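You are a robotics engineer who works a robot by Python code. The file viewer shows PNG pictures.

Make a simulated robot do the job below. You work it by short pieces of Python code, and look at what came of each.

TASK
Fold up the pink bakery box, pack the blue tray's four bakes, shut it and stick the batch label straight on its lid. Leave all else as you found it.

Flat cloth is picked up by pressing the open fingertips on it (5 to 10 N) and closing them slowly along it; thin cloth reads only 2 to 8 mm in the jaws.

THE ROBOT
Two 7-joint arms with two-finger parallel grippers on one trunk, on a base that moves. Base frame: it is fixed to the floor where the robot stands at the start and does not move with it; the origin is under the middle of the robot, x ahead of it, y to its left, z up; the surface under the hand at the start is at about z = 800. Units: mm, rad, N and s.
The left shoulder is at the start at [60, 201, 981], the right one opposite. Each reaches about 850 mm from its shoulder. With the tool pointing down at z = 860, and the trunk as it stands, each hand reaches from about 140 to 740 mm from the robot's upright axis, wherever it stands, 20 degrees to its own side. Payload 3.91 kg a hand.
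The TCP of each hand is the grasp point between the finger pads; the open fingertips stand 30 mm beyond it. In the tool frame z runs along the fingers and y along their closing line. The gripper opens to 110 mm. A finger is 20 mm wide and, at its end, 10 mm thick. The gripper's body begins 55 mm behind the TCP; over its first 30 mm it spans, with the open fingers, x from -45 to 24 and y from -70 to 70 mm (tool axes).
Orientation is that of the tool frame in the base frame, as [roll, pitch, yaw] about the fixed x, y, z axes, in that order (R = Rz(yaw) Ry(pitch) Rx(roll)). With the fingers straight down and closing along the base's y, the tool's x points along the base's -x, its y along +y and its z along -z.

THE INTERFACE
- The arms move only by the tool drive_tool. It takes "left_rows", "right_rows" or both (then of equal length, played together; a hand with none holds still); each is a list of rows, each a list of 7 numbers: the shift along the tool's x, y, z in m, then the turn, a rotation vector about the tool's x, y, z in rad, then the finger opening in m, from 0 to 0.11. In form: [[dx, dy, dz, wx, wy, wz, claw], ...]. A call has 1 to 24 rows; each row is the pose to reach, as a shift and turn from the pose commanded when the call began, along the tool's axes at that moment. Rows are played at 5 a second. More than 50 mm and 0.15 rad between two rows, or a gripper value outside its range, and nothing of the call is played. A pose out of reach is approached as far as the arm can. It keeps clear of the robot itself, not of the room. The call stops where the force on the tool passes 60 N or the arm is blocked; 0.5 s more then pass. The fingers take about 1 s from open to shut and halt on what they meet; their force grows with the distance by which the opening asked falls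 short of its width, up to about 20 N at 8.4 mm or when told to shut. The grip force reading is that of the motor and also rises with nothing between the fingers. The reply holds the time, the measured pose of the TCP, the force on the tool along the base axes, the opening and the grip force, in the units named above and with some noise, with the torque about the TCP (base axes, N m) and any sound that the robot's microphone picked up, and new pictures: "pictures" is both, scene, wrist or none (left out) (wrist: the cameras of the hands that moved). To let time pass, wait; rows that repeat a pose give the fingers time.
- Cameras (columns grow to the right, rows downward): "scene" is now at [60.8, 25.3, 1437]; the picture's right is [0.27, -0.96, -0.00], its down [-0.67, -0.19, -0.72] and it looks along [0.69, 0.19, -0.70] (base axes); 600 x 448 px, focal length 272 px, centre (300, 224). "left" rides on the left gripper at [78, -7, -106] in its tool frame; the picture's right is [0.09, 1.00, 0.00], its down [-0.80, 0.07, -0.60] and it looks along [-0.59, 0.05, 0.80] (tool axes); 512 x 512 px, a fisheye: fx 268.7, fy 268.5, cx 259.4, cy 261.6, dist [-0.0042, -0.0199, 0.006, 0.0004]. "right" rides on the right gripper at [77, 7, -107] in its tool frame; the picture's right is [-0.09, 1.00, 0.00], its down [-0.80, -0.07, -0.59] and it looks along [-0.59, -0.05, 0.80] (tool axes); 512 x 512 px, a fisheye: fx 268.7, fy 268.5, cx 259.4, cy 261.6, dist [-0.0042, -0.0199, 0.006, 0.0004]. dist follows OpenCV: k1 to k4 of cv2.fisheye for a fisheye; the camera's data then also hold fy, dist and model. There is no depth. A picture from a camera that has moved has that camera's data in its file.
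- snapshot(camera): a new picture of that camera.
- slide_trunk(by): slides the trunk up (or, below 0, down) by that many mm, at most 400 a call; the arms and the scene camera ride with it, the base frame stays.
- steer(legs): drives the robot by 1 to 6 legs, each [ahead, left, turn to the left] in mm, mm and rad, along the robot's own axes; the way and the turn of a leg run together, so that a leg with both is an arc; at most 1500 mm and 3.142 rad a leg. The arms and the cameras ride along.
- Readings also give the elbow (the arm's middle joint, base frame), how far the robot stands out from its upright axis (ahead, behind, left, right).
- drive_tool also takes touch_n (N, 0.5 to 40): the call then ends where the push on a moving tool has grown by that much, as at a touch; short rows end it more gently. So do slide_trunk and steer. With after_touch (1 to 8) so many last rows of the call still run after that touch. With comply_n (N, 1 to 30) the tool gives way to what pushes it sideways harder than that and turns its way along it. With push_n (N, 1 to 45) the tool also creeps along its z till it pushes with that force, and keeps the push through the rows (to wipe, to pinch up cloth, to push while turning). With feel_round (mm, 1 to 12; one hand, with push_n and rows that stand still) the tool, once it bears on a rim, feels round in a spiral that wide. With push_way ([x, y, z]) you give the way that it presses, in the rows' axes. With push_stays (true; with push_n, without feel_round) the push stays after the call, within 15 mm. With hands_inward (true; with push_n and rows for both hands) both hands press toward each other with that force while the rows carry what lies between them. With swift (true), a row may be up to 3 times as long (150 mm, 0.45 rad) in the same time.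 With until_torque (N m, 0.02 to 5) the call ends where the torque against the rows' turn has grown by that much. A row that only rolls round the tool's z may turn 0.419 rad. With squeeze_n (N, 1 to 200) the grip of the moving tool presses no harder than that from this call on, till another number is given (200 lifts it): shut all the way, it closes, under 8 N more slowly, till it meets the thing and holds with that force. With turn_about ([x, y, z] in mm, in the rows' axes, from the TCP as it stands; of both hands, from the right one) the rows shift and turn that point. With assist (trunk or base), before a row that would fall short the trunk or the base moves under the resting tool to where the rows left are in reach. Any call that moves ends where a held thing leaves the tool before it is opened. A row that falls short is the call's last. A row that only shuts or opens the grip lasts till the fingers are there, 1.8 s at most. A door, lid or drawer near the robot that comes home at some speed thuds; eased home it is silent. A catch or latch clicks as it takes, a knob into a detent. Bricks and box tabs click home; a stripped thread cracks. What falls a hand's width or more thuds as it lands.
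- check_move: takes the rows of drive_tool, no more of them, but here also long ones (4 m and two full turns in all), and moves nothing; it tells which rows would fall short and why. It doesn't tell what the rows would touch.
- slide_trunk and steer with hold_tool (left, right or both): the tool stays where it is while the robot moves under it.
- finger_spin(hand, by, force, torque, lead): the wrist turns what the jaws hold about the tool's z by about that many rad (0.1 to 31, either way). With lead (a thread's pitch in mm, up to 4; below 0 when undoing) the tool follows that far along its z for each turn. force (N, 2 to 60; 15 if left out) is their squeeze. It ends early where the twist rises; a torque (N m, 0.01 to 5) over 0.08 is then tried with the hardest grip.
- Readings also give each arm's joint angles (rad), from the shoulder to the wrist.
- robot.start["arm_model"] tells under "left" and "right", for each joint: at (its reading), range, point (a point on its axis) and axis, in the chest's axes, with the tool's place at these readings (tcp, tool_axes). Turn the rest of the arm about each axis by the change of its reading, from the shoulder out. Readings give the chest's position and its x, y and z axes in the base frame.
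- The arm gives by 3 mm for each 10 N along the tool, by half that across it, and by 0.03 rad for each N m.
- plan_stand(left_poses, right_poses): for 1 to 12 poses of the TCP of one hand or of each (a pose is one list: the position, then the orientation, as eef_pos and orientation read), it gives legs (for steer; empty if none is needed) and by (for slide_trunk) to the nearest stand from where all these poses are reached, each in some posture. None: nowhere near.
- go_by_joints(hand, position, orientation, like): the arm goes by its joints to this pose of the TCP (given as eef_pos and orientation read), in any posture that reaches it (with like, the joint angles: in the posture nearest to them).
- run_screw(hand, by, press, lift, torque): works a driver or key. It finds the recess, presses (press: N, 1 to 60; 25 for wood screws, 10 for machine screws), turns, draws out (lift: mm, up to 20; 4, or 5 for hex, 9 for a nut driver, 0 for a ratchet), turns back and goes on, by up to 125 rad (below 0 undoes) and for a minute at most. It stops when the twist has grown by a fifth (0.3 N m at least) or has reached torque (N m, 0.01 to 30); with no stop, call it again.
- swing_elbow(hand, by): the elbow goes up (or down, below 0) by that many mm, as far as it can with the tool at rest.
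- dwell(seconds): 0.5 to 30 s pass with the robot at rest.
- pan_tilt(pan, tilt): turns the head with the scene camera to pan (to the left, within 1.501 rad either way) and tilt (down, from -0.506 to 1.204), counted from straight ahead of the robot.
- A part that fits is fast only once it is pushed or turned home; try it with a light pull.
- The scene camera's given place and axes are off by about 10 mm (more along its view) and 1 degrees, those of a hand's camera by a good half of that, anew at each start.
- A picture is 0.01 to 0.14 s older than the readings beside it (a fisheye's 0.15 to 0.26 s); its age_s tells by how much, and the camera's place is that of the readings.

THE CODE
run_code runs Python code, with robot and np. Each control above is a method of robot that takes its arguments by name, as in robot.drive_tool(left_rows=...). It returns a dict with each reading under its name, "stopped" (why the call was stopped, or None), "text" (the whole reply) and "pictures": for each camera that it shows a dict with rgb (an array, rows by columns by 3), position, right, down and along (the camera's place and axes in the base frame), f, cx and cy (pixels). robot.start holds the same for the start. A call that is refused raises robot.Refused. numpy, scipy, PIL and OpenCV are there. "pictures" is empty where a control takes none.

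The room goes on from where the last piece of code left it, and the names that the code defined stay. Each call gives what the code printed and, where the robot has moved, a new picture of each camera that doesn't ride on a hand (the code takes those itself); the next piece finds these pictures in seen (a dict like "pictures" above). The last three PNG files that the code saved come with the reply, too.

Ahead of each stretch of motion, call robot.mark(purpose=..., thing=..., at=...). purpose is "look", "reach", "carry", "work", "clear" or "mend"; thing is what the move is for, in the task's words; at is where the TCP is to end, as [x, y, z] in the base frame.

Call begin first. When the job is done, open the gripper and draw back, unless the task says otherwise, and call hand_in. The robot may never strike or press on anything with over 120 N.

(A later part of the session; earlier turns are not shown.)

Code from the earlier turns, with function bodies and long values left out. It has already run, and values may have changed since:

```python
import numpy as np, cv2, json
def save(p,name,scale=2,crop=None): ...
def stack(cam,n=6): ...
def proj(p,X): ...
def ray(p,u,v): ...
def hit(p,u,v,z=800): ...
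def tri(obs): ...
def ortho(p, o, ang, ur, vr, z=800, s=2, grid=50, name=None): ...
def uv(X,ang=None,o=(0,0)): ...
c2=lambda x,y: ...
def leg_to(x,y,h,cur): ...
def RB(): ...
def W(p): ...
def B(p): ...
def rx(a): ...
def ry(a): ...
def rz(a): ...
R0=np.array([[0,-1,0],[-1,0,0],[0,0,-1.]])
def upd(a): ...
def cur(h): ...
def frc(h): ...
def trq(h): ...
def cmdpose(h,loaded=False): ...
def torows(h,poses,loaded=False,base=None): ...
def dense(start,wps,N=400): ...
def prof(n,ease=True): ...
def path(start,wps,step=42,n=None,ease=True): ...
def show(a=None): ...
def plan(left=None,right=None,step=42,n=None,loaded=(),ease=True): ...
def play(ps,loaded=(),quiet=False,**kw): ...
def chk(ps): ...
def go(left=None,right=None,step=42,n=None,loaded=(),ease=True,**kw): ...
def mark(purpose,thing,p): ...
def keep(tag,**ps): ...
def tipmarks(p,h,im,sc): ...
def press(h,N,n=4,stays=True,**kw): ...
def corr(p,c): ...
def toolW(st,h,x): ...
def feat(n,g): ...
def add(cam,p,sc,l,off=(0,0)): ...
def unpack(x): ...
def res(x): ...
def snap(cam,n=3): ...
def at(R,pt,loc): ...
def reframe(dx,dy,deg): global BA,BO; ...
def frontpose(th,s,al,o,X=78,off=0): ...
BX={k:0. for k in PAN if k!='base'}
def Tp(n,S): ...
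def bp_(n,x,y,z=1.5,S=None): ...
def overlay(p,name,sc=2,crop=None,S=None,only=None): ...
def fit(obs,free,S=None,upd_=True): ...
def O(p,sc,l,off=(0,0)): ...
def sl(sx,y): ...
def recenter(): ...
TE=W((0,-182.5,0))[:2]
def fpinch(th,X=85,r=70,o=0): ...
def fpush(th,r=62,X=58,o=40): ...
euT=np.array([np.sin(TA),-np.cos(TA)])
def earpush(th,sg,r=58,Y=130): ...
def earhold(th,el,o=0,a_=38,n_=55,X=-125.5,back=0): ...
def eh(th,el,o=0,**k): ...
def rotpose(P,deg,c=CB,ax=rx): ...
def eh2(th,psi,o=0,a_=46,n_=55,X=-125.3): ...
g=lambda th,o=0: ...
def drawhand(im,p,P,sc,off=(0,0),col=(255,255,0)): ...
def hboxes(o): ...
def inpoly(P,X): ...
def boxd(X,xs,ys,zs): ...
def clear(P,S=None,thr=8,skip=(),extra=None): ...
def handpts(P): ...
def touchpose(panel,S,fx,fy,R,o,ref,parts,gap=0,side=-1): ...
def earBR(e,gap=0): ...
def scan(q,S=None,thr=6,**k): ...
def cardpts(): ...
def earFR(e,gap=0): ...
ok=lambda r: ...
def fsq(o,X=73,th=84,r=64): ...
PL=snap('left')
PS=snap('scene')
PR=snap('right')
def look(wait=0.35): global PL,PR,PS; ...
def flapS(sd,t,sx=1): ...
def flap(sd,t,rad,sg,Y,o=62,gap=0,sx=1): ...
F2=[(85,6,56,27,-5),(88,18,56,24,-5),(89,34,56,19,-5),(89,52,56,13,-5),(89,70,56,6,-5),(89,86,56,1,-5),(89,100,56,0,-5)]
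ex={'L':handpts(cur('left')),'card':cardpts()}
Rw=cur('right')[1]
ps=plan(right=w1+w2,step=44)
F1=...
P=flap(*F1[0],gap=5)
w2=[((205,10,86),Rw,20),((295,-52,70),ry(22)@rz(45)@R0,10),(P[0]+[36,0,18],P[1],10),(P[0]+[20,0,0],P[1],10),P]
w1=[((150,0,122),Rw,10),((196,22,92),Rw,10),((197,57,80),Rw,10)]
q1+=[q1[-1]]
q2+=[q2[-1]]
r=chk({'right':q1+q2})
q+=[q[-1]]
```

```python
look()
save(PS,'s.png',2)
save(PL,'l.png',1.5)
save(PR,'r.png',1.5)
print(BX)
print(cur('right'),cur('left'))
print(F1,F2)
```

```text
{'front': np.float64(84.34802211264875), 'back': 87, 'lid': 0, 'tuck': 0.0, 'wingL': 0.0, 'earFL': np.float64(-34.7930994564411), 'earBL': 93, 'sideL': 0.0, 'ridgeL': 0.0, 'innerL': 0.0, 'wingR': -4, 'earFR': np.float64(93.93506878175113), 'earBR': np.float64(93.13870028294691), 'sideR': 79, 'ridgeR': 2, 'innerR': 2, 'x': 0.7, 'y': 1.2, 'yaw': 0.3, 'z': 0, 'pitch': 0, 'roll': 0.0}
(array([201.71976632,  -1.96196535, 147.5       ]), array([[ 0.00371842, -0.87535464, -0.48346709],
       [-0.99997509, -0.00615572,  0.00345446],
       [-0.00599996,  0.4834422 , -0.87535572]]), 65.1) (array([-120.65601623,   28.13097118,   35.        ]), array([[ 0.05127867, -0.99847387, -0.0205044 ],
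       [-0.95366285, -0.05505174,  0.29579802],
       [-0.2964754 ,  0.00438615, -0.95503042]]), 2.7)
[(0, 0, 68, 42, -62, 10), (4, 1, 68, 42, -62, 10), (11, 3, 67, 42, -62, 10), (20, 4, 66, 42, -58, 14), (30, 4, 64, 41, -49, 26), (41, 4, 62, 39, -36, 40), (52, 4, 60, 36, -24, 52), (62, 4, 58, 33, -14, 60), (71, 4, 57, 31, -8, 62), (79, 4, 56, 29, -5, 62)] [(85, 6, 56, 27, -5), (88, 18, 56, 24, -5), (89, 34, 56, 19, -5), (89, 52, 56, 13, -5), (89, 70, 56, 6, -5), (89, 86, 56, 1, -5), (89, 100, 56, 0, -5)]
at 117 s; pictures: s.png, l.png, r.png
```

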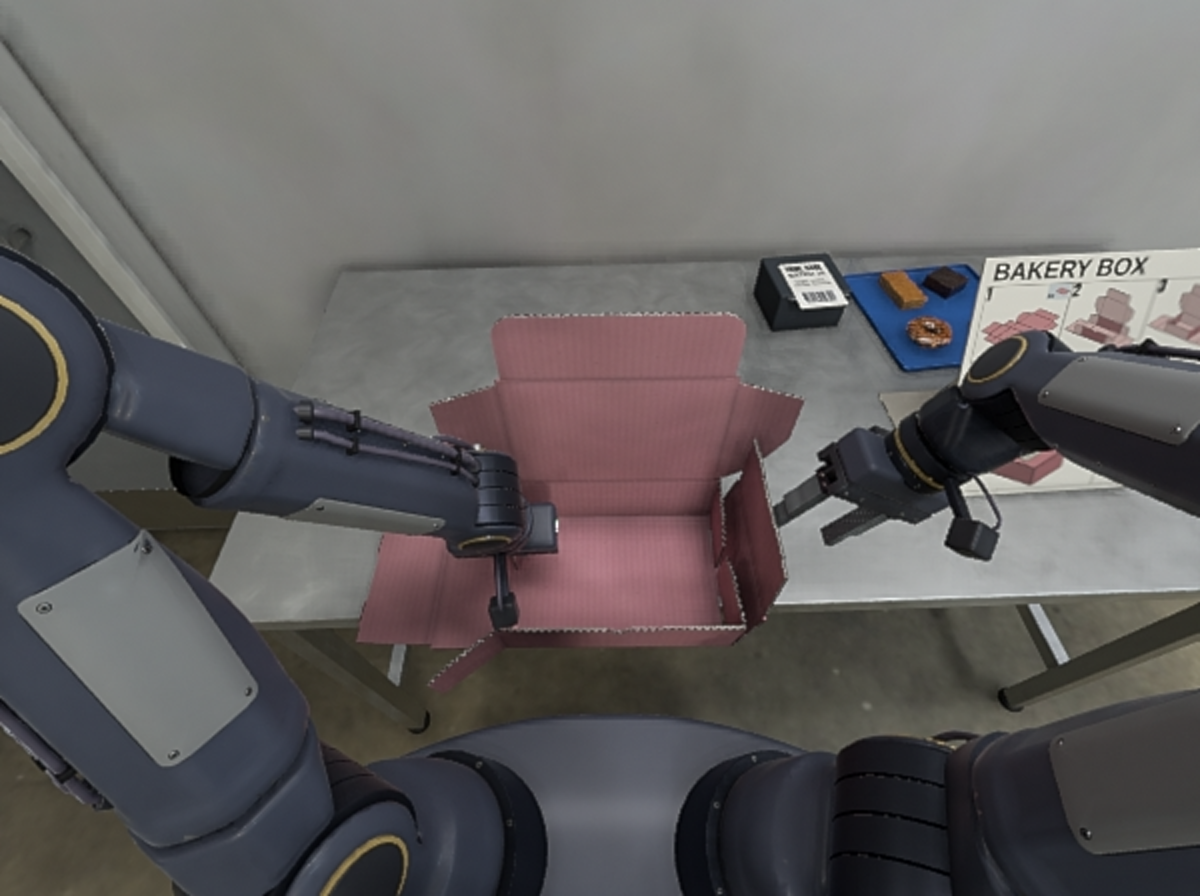

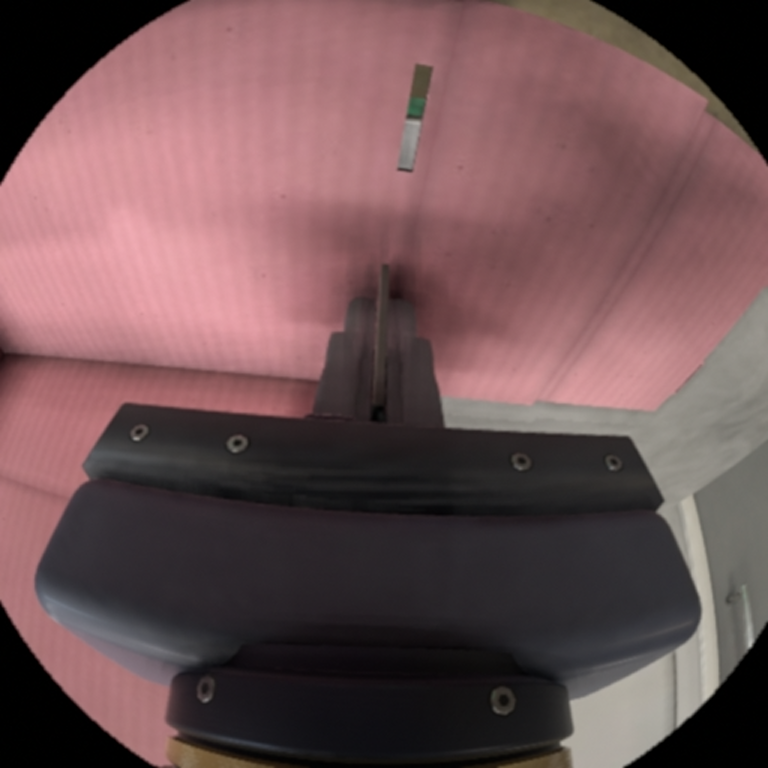

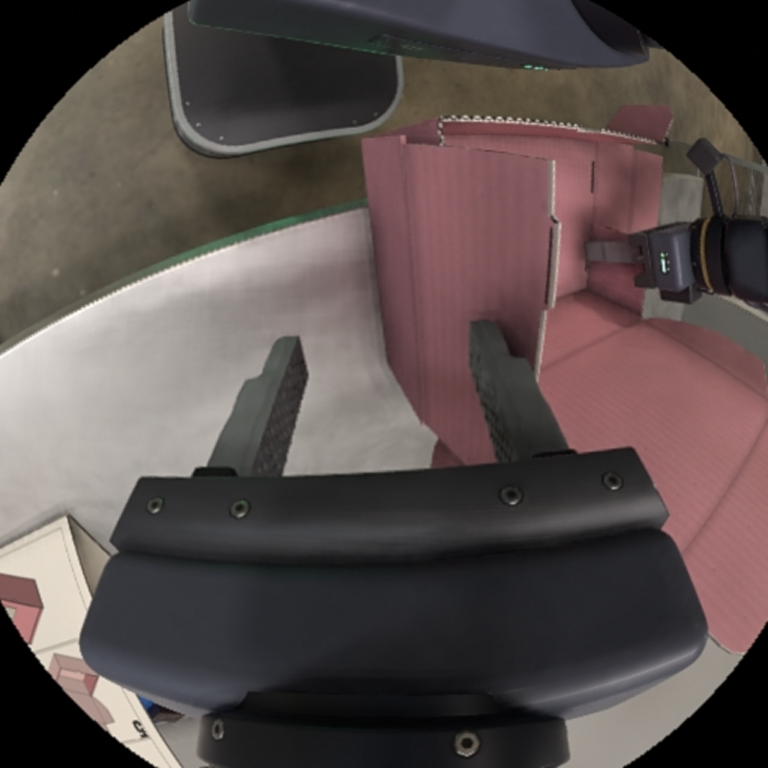

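```python
q=[flap(*f) for f in F2]
for f,P in zip(F2,q):
    print(f,P[0].round(1),clear(P,flapS(f[0],f[1]),6))
for t in (100,120,135,150,165,180):
    S=flapS(89.5,t); print(t,[bp_('innerR',x,0,0,S=S).round(1) for x in (213,253,273,293)])
overlay(PR,'r.png',2)
overlay(PS,'s.png',4,(180,130,440,360))
```

```text
(85, 6, 56, 27, -5) [184.7  -3.1 151.8] ['innerR:tip+:0']
(88, 18, 56, 24, -5) [164.4  -3.2 153.3] ['innerR:tip+:0']
(89, 34, 56, 19, -5) [145.3  -3.3 151.2] ['innerR:tip+:0']
(89, 52, 56, 13, -5) [128.7  -3.4 144.4] ['innerR:tip+:0']
(89, 70, 56, 6, -5) [115.4  -3.4 134.2] ['innerR:tip+:0']
(89, 86, 56, 1, -5) [108.1  -3.4 121.8] ['innerR:tip+:0']
(89, 100, 56, 0, -5) [106.7  -3.4 109.2] ['innerR:tip+:0']
100 [array([123.8,   1.8,  85.4]), array([84.4,  1.6, 78.8]), array([64.7,  1.5, 75.5]), array([44.9,  1.4, 72.2])]
120 [array([123.2,   1.8,  84.5]), array([88.4,  1.7, 64.8]), array([71. ,  1.6, 55. ]), array([53.6,  1.5, 45.1])]
135 [array([122.9,   1.8,  83.8]), array([94.3,  1.7, 55.8]), array([80.1,  1.6, 41.8]), array([65.8,  1.5, 27.8])]
150 [array([122.6,   1.8,  83.1]), array([102.3,   1.7,  48.6]), array([92.2,  1.7, 31.4]), array([82. ,  1.6, 14.2])]
165 [array([122.5,   1.8,  82.3]), array([111.8,   1.8,  43.8]), array([106.4,   1.8,  24.5]), array([101.1,   1.7,   5.2])]
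180 [array([122.4,   1.8,  81.5]), array([122. ,   1.8,  41.6]), array([121.9,   1.8,  21.6]), array([121.7,   1.8,   1.6])]
at 117 s; pictures: r.png, s.png
```

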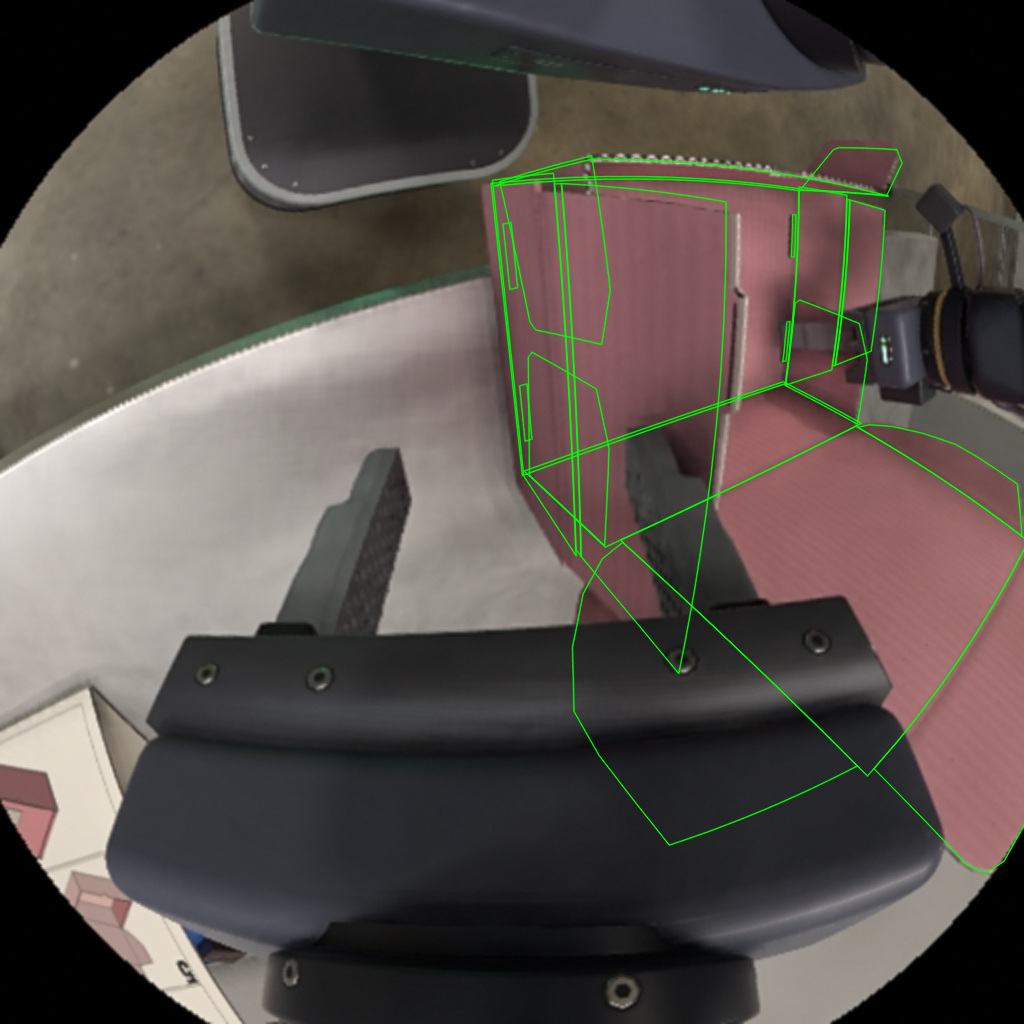

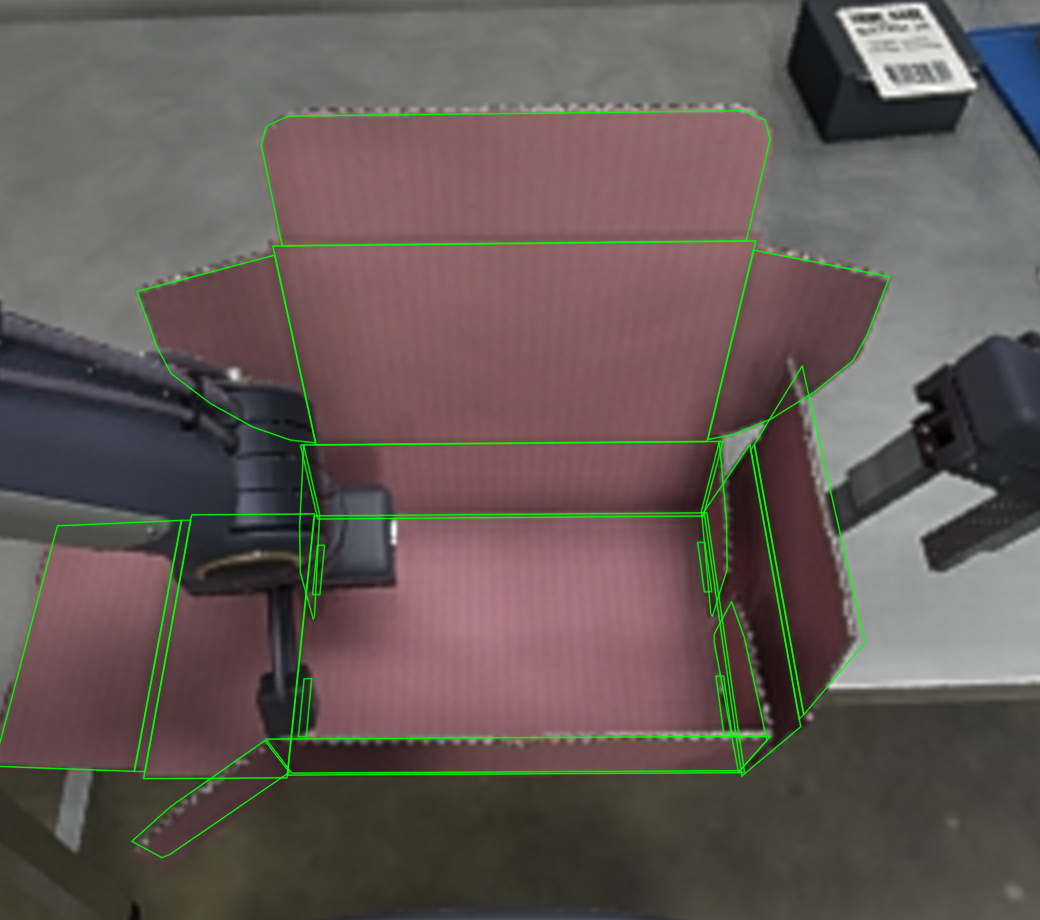

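```python
q=[flap(*f) for f in F2]
ps=plan(right=q,step=16)
ps['right'].append(ps['right'][-1])
r=chk(ps)
if ok(r):
    mark('work','right side wall of the box',q[-1][0])
    a=play(ps,touch_n=16)
    look()
    BX.update(flapS(89,100))
    overlay(PR,'r.png',2); overlay(PS,'s.png',4,(180,130,440,360)); save(PS,'s0.png',4,(180,130,440,360))
```

```text
14 rows; every row is in reach
t 121.8 stopped: None ["right joints allow a turn about the tool's z of: [3.491, -3.665]"]
left p [-120.7   28.3   34.9] z [-0.017  0.292 -0.956] y [-0.999 -0.051  0.002] o 2.7 g 20.0 F [-3.4 -4.2 26.6] T [0.43 0.1  0.26] elb [-258. -137.  489.]
right p [105.4  -3.3 110.9] z [-0.005 -0.005 -1.   ] y [-1.     0.006  0.005] o 61.9 g 0.1 F [ 1.6 -0.9  2.6] T [ 0.03  0.03 -0.01] elb [  98. -250.  504.]
at 122 s; pictures: scene, r.png, s.png, s0.png
```

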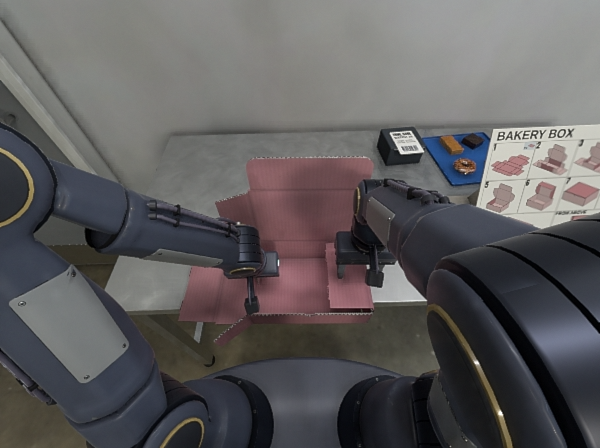

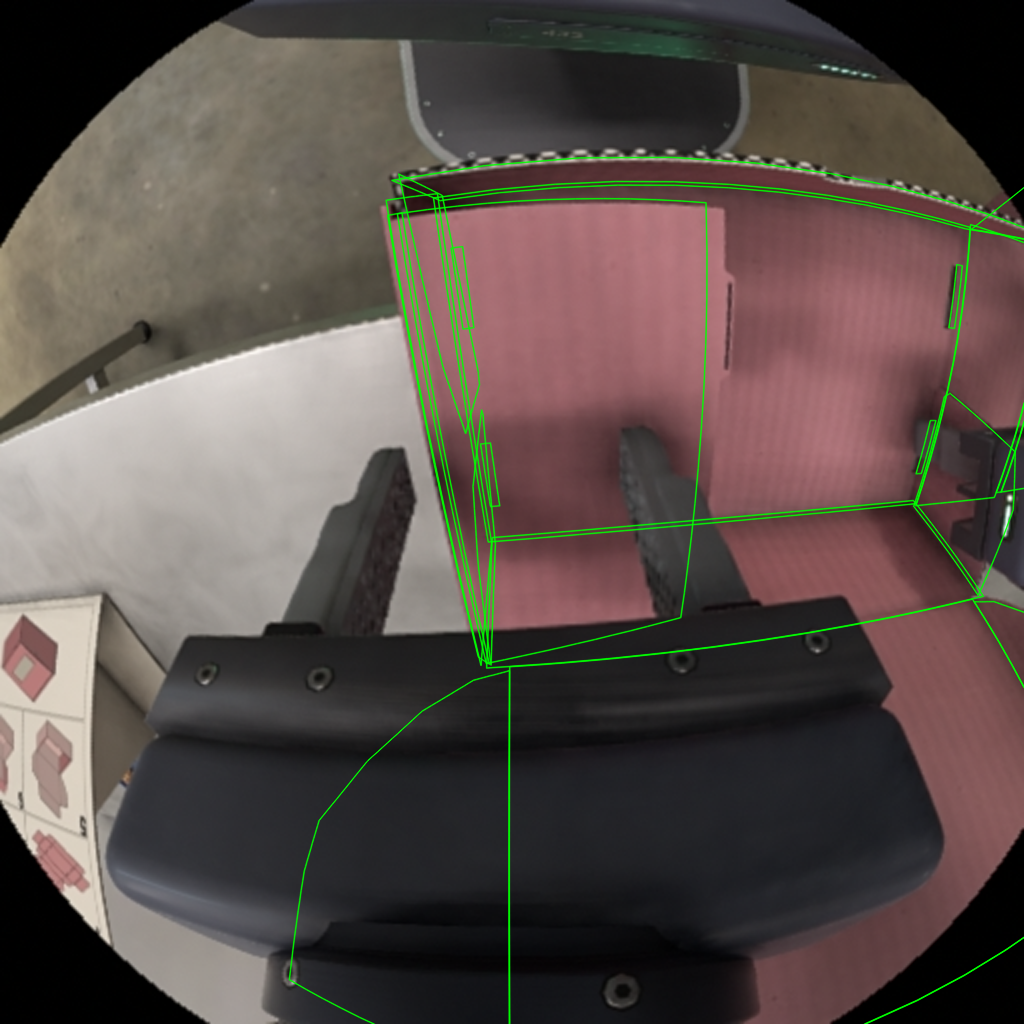

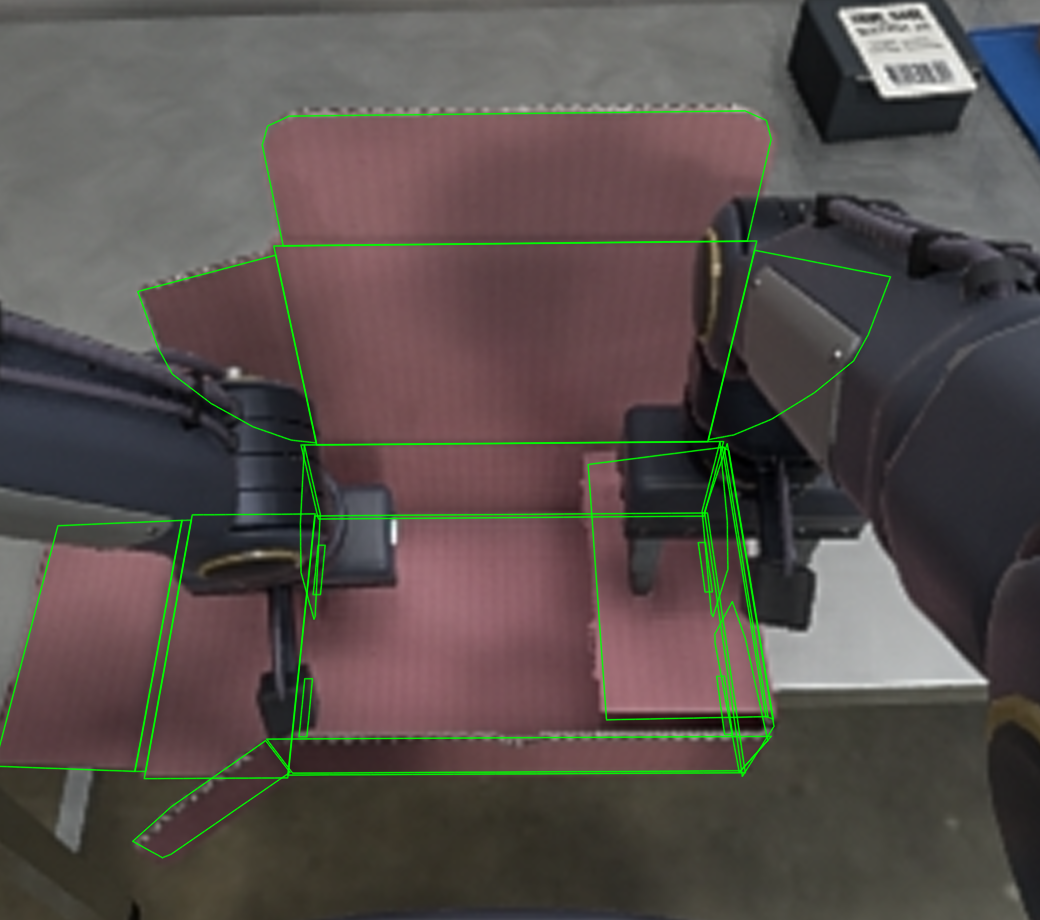

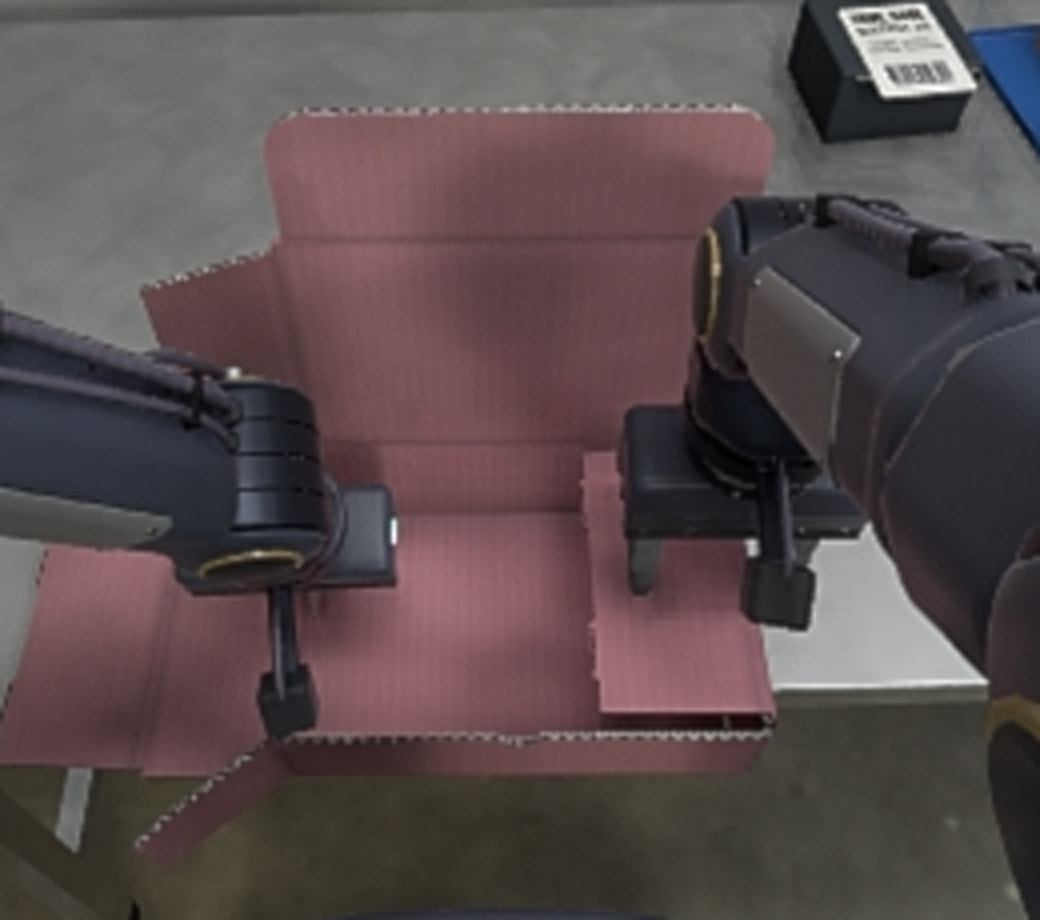

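```python
def roll(Xi,Xo,ztip,sx=1,Y=-3.4): return (np.array([sx*(Xi+Xo)/2+BX['x']*0,Y,ztip+30.]),R0,Xo-Xi)
F3=[(74,133,72),(74.5,130.5,58),(78,130,51),(82.5,130,45.5),(87.5,129.8,40),(93,129.6,35.5),(99.5,129.5,31.5),(106,129.5,28.5),(112,129.5,27)]
q=[roll(*f) for f in F3]; q+= [q[-1]]*2
ps={'right':q}
r=chk(ps)
if ok(r):
    mark('work','right inner wall of the box',q[-1][0])
    a=play(ps,touch_n=16)
    look()
    BX.update(flapS(89.5,170))
    overlay(PR,'r.png',2); save(PR,'r0.png',2); save(PS,'s0.png',4,(180,130,440,360))
```

```text
11 rows; every row is in reach
t 124.5 stopped: stopped in row 7 (right hand): the force on the tool changed by as much as was asked; the commanded pose now lies on the row's line, as far along as the tool got ["right joints allow a turn about the tool's z of: [3.665, -3.665]", "stopped in row 7 (right hand): the force on the tool changed by as much as was asked; the commanded pose now lies on the row's line, as far along as the tool got"]
left p [-121.    28.3   34.9] z [-0.014  0.292 -0.956] y [-0.999 -0.052 -0.002] o 2.7 g 19.8 F [-5.1 -2.9 27.3] T [ 0.13 -0.07  0.1 ] elb [-261. -137.  488.]
right p [114.6  -4.5  65.3] z [ 0.01  -0.002 -1.   ] y [-1.    -0.002 -0.01 ] o 31.7 g 5.8 F [ 9.1 -0.5 -0.5] T [ 0.06 -0.04 -0.03] elb [  83. -216.  500.]
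at 125 s; pictures: scene, r.png, r0.png, s0.png
```

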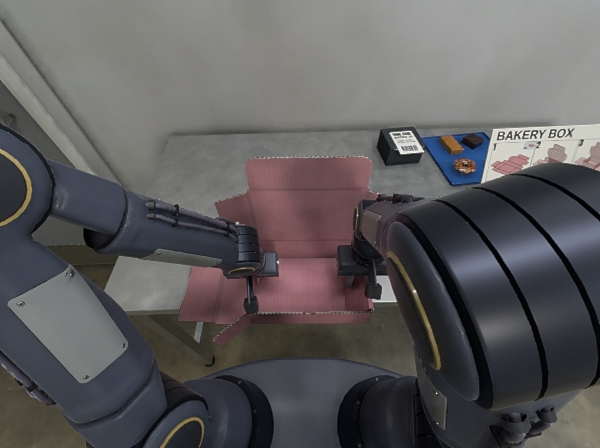

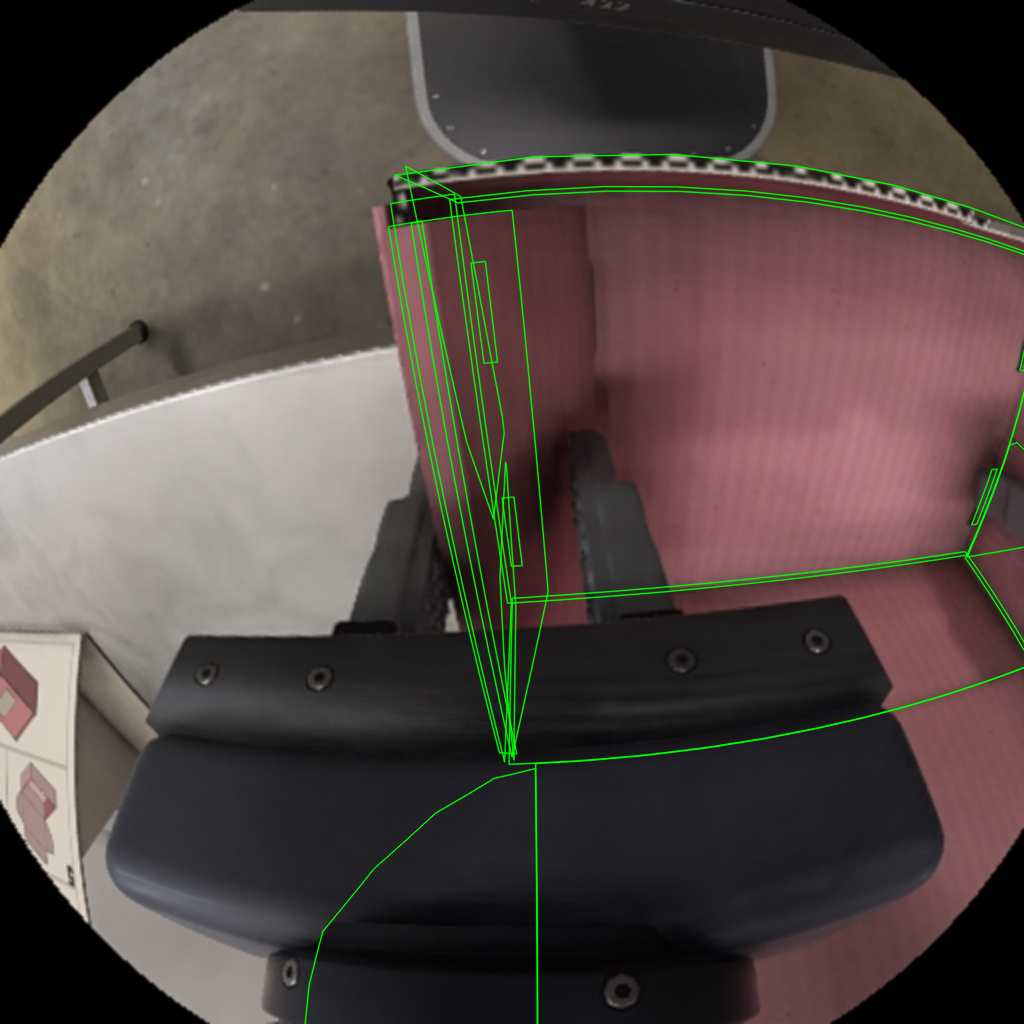

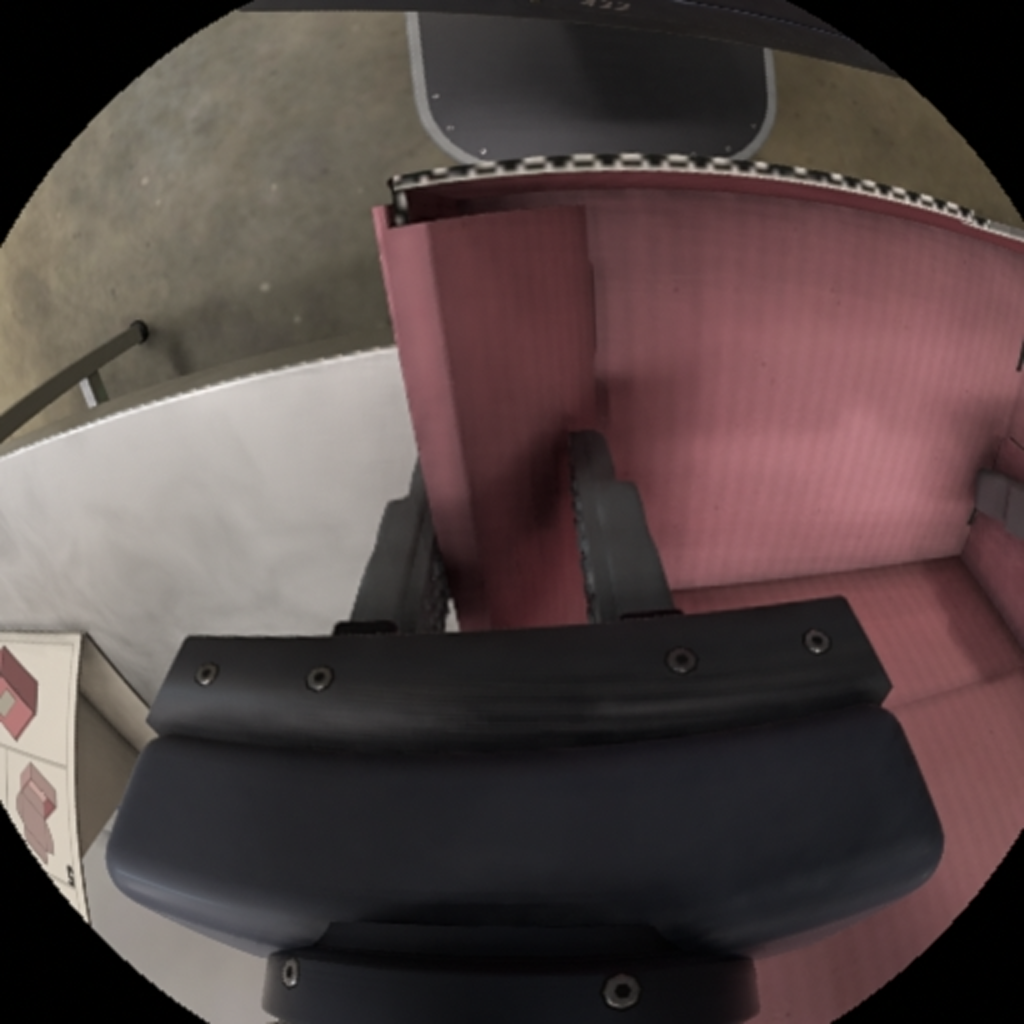

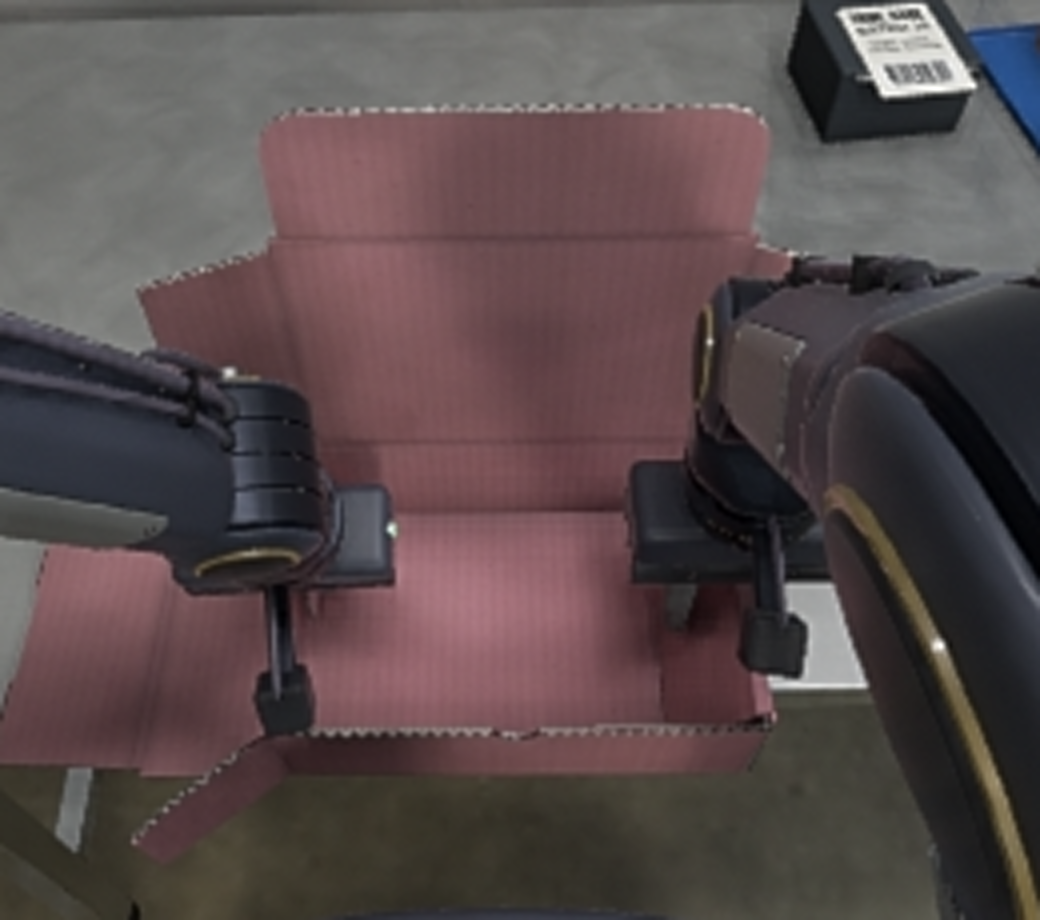

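```python
F4=[(101,132.5,33),(105,132.5,30.5),(109,132,28.5),(113,131.5,27),(116.5,130.5,26),(119.8,129.8,25)]
q=[roll(*f,Y=-4) for f in F4]; q+= [(q[-1][0],R0,0)]*3
mark('work','right inner wall of the box',q[-1][0])
a=play({'right':q})
print(a['text'])
look()
BX.update(flapS(89.5,180))
overlay(PR,'r.png',2); save(PR,'r0.png',4,(150,60,330,330)); save(PS,'s0.png',4,(180,130,440,360))
```

```text
t 126.5 stopped: None ["right joints allow a turn about the tool's z of: [3.84, -3.84]"]
left p [-120.9   28.4   34.9] z [-0.018  0.291 -0.957] y [-0.999 -0.052  0.002] o 2.7 g 20.0 F [-3.3 -2.2 27.6] T [0.2  0.06 0.19] elb [-259. -137.  485.]
right p [120.4  -3.4  60.3] z [-0.016  0.    -1.   ] y [-1.     0.     0.016] o 23.0 g 16.8 F [ 2.5 -1.7 16.2] T [-0.09  0.24  0.  ] elb [  94. -208.  498.]
time: 126.5
left_eef_pos: [556.3, 471.8, 834.9]
left_orientation: [3.139, 0.296, 2.79]
left_ft_force: [-0.7, 3.9, 27.6]
left_mean force: [-1.01, 3.7, 27.09]
left_still pressing with: 26
left_torque: [-0.02, -0.21, 0.19]
left_opening: 2.7
left_grasp_force: 20.0
left_joint angles: [-0.405, 0.45, 0.007, 2.316, -1.129, 0.501, 1.452]
left_elbow: [458.4, 663.7, 1285.3]
right_eef_pos: [432.4, 262.4, 860.3]
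right_orientation: [3.126, 0.0, 2.738]
right_ft_force: [-2.5, -1.6, 16.2]
right_mean force: [-1.2, -0.97, 16.36]
right_torque: [0.26, -0.01, 0.0]
right_opening: 23.0
right_grasp_force: 16.8
right_joint angles: [-1.267, 0.674, -1.162, 2.224, 0.431, 0.728, -0.157]
right_elbow: [254.4, 367.4, 1298.0]
right joints allow a turn about the tool's z of: [3.84, -3.84]
trunk travel left (down, up): [-425.0, 165.0]
robot x, y, heading: [180.6, 509.4, -0.406]
stands out: [385.0, 287.0, 324.0, 290.0]
chest position: [180.8, 510.0, 981.0]
chest axes: [[0.9201, -0.3917, 0.0007], [0.3917, 0.9201, -0.0003], [-0.0005, 0.0005, 1.0]]
head pan, tilt: [0.0, 0.92]
at 127 s; pictures: scene, r.png, r0.png, s0.png
```

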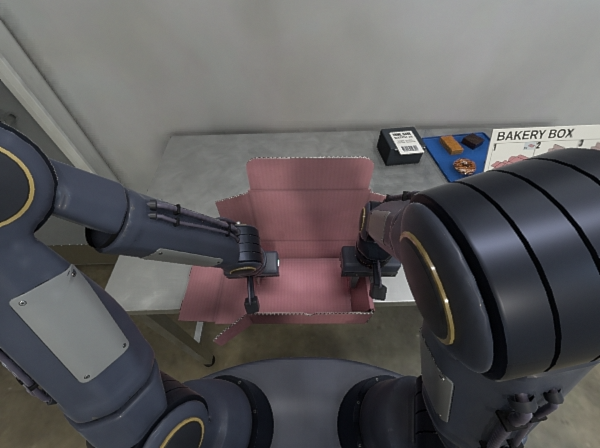

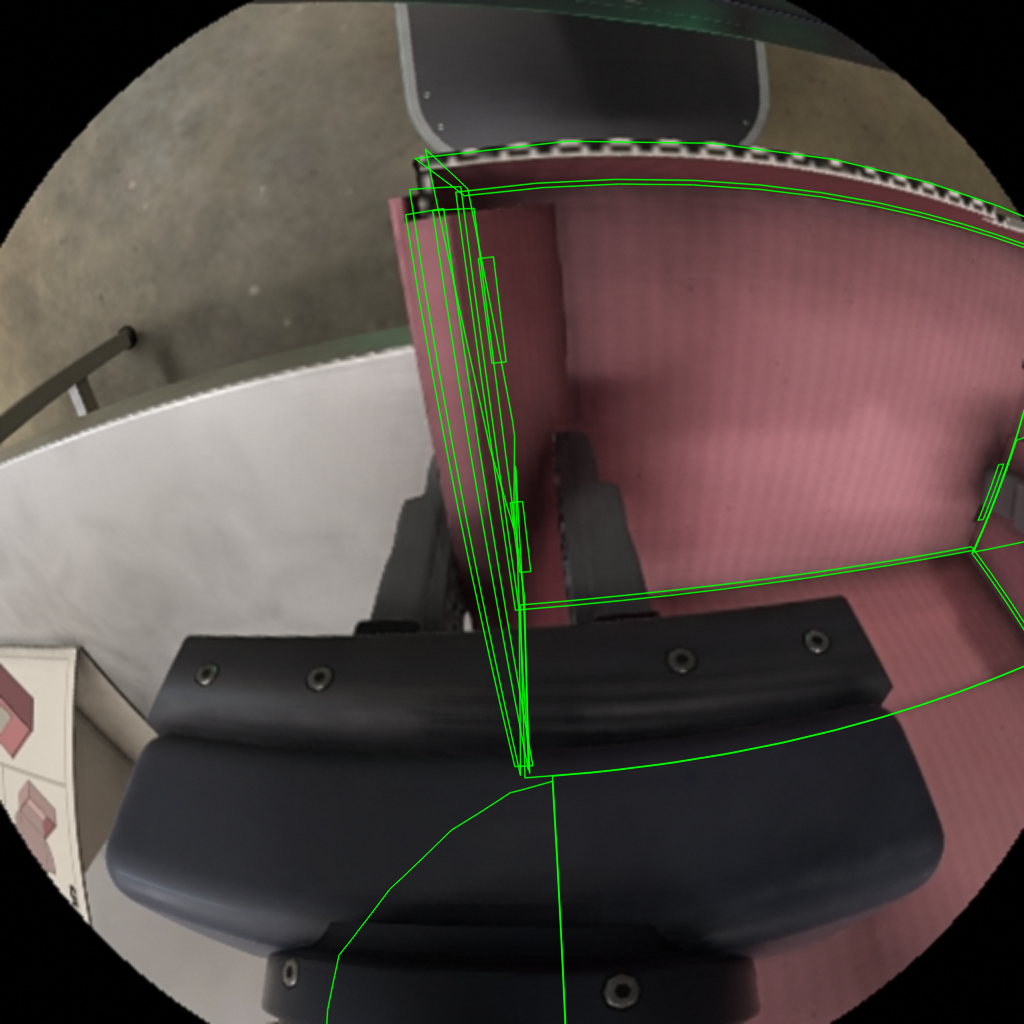

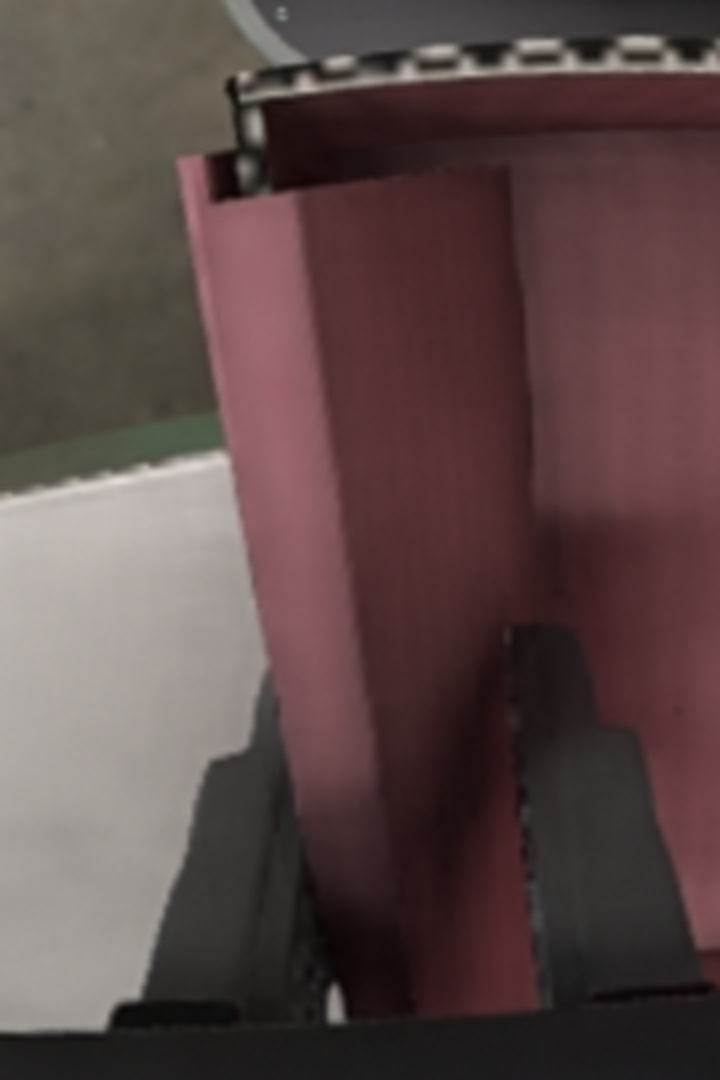

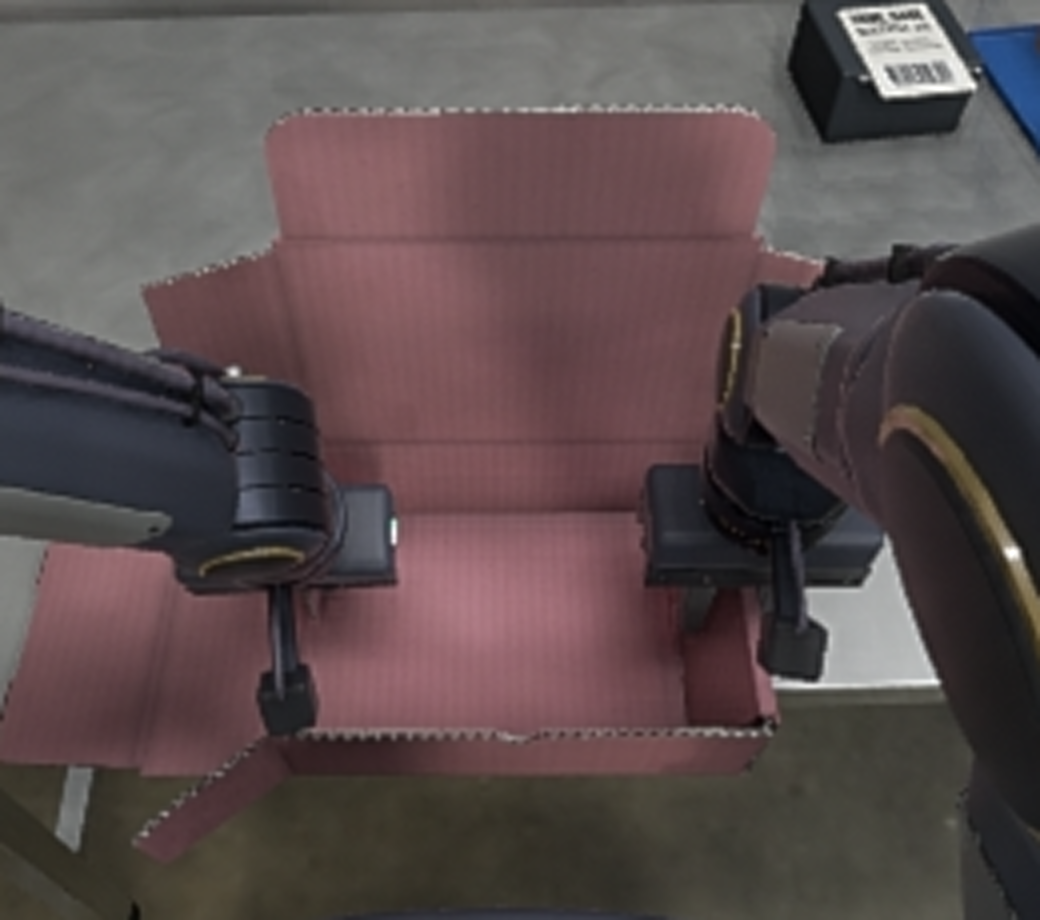

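```python
PR=snap('right',6)
save(PR,'r0.png',10,(180,60,300,200))
im=PR['rgb'][60:260,200:330].astype(float); im=np.clip((im-20)*2.0,0,255).astype(np.uint8)
save(im,'r1.png',6)
ob=O(PR,4,[(('sideR',207,-84,-1.5),178,158),(('ridgeR',207,-80,-1.5),213,203),(('ridgeR',213,-80,-1.5),300,195),(('innerR',292.9,-76.7,-1.5),510,168),(('front',124.8,-162.4,-1.5),232,78)],(150,60))
S=fit(ob,['sideR','ridgeR','innerR','front','x'],upd_=False)
print([bp_('innerR',x,0,0,S=S).round(1) for x in (213,253,293)])
print(B(hit(PR,150+510/4,60+168/4,803)))
```

```text
{'sideR': 89.5, 'ridgeR': 110.2, 'innerR': 54.6, 'front': 86.6, 'x': 0.5} rms 2.39 max 4.7
[array([122.6,   1.8,  79.5]), array([111.8,   1.8,  41. ]), array([101. ,   1.7,   2.4])]
[100.01480732 -73.78855778   3.        ]
at 127 s; pictures: r0.png, r1.png
```

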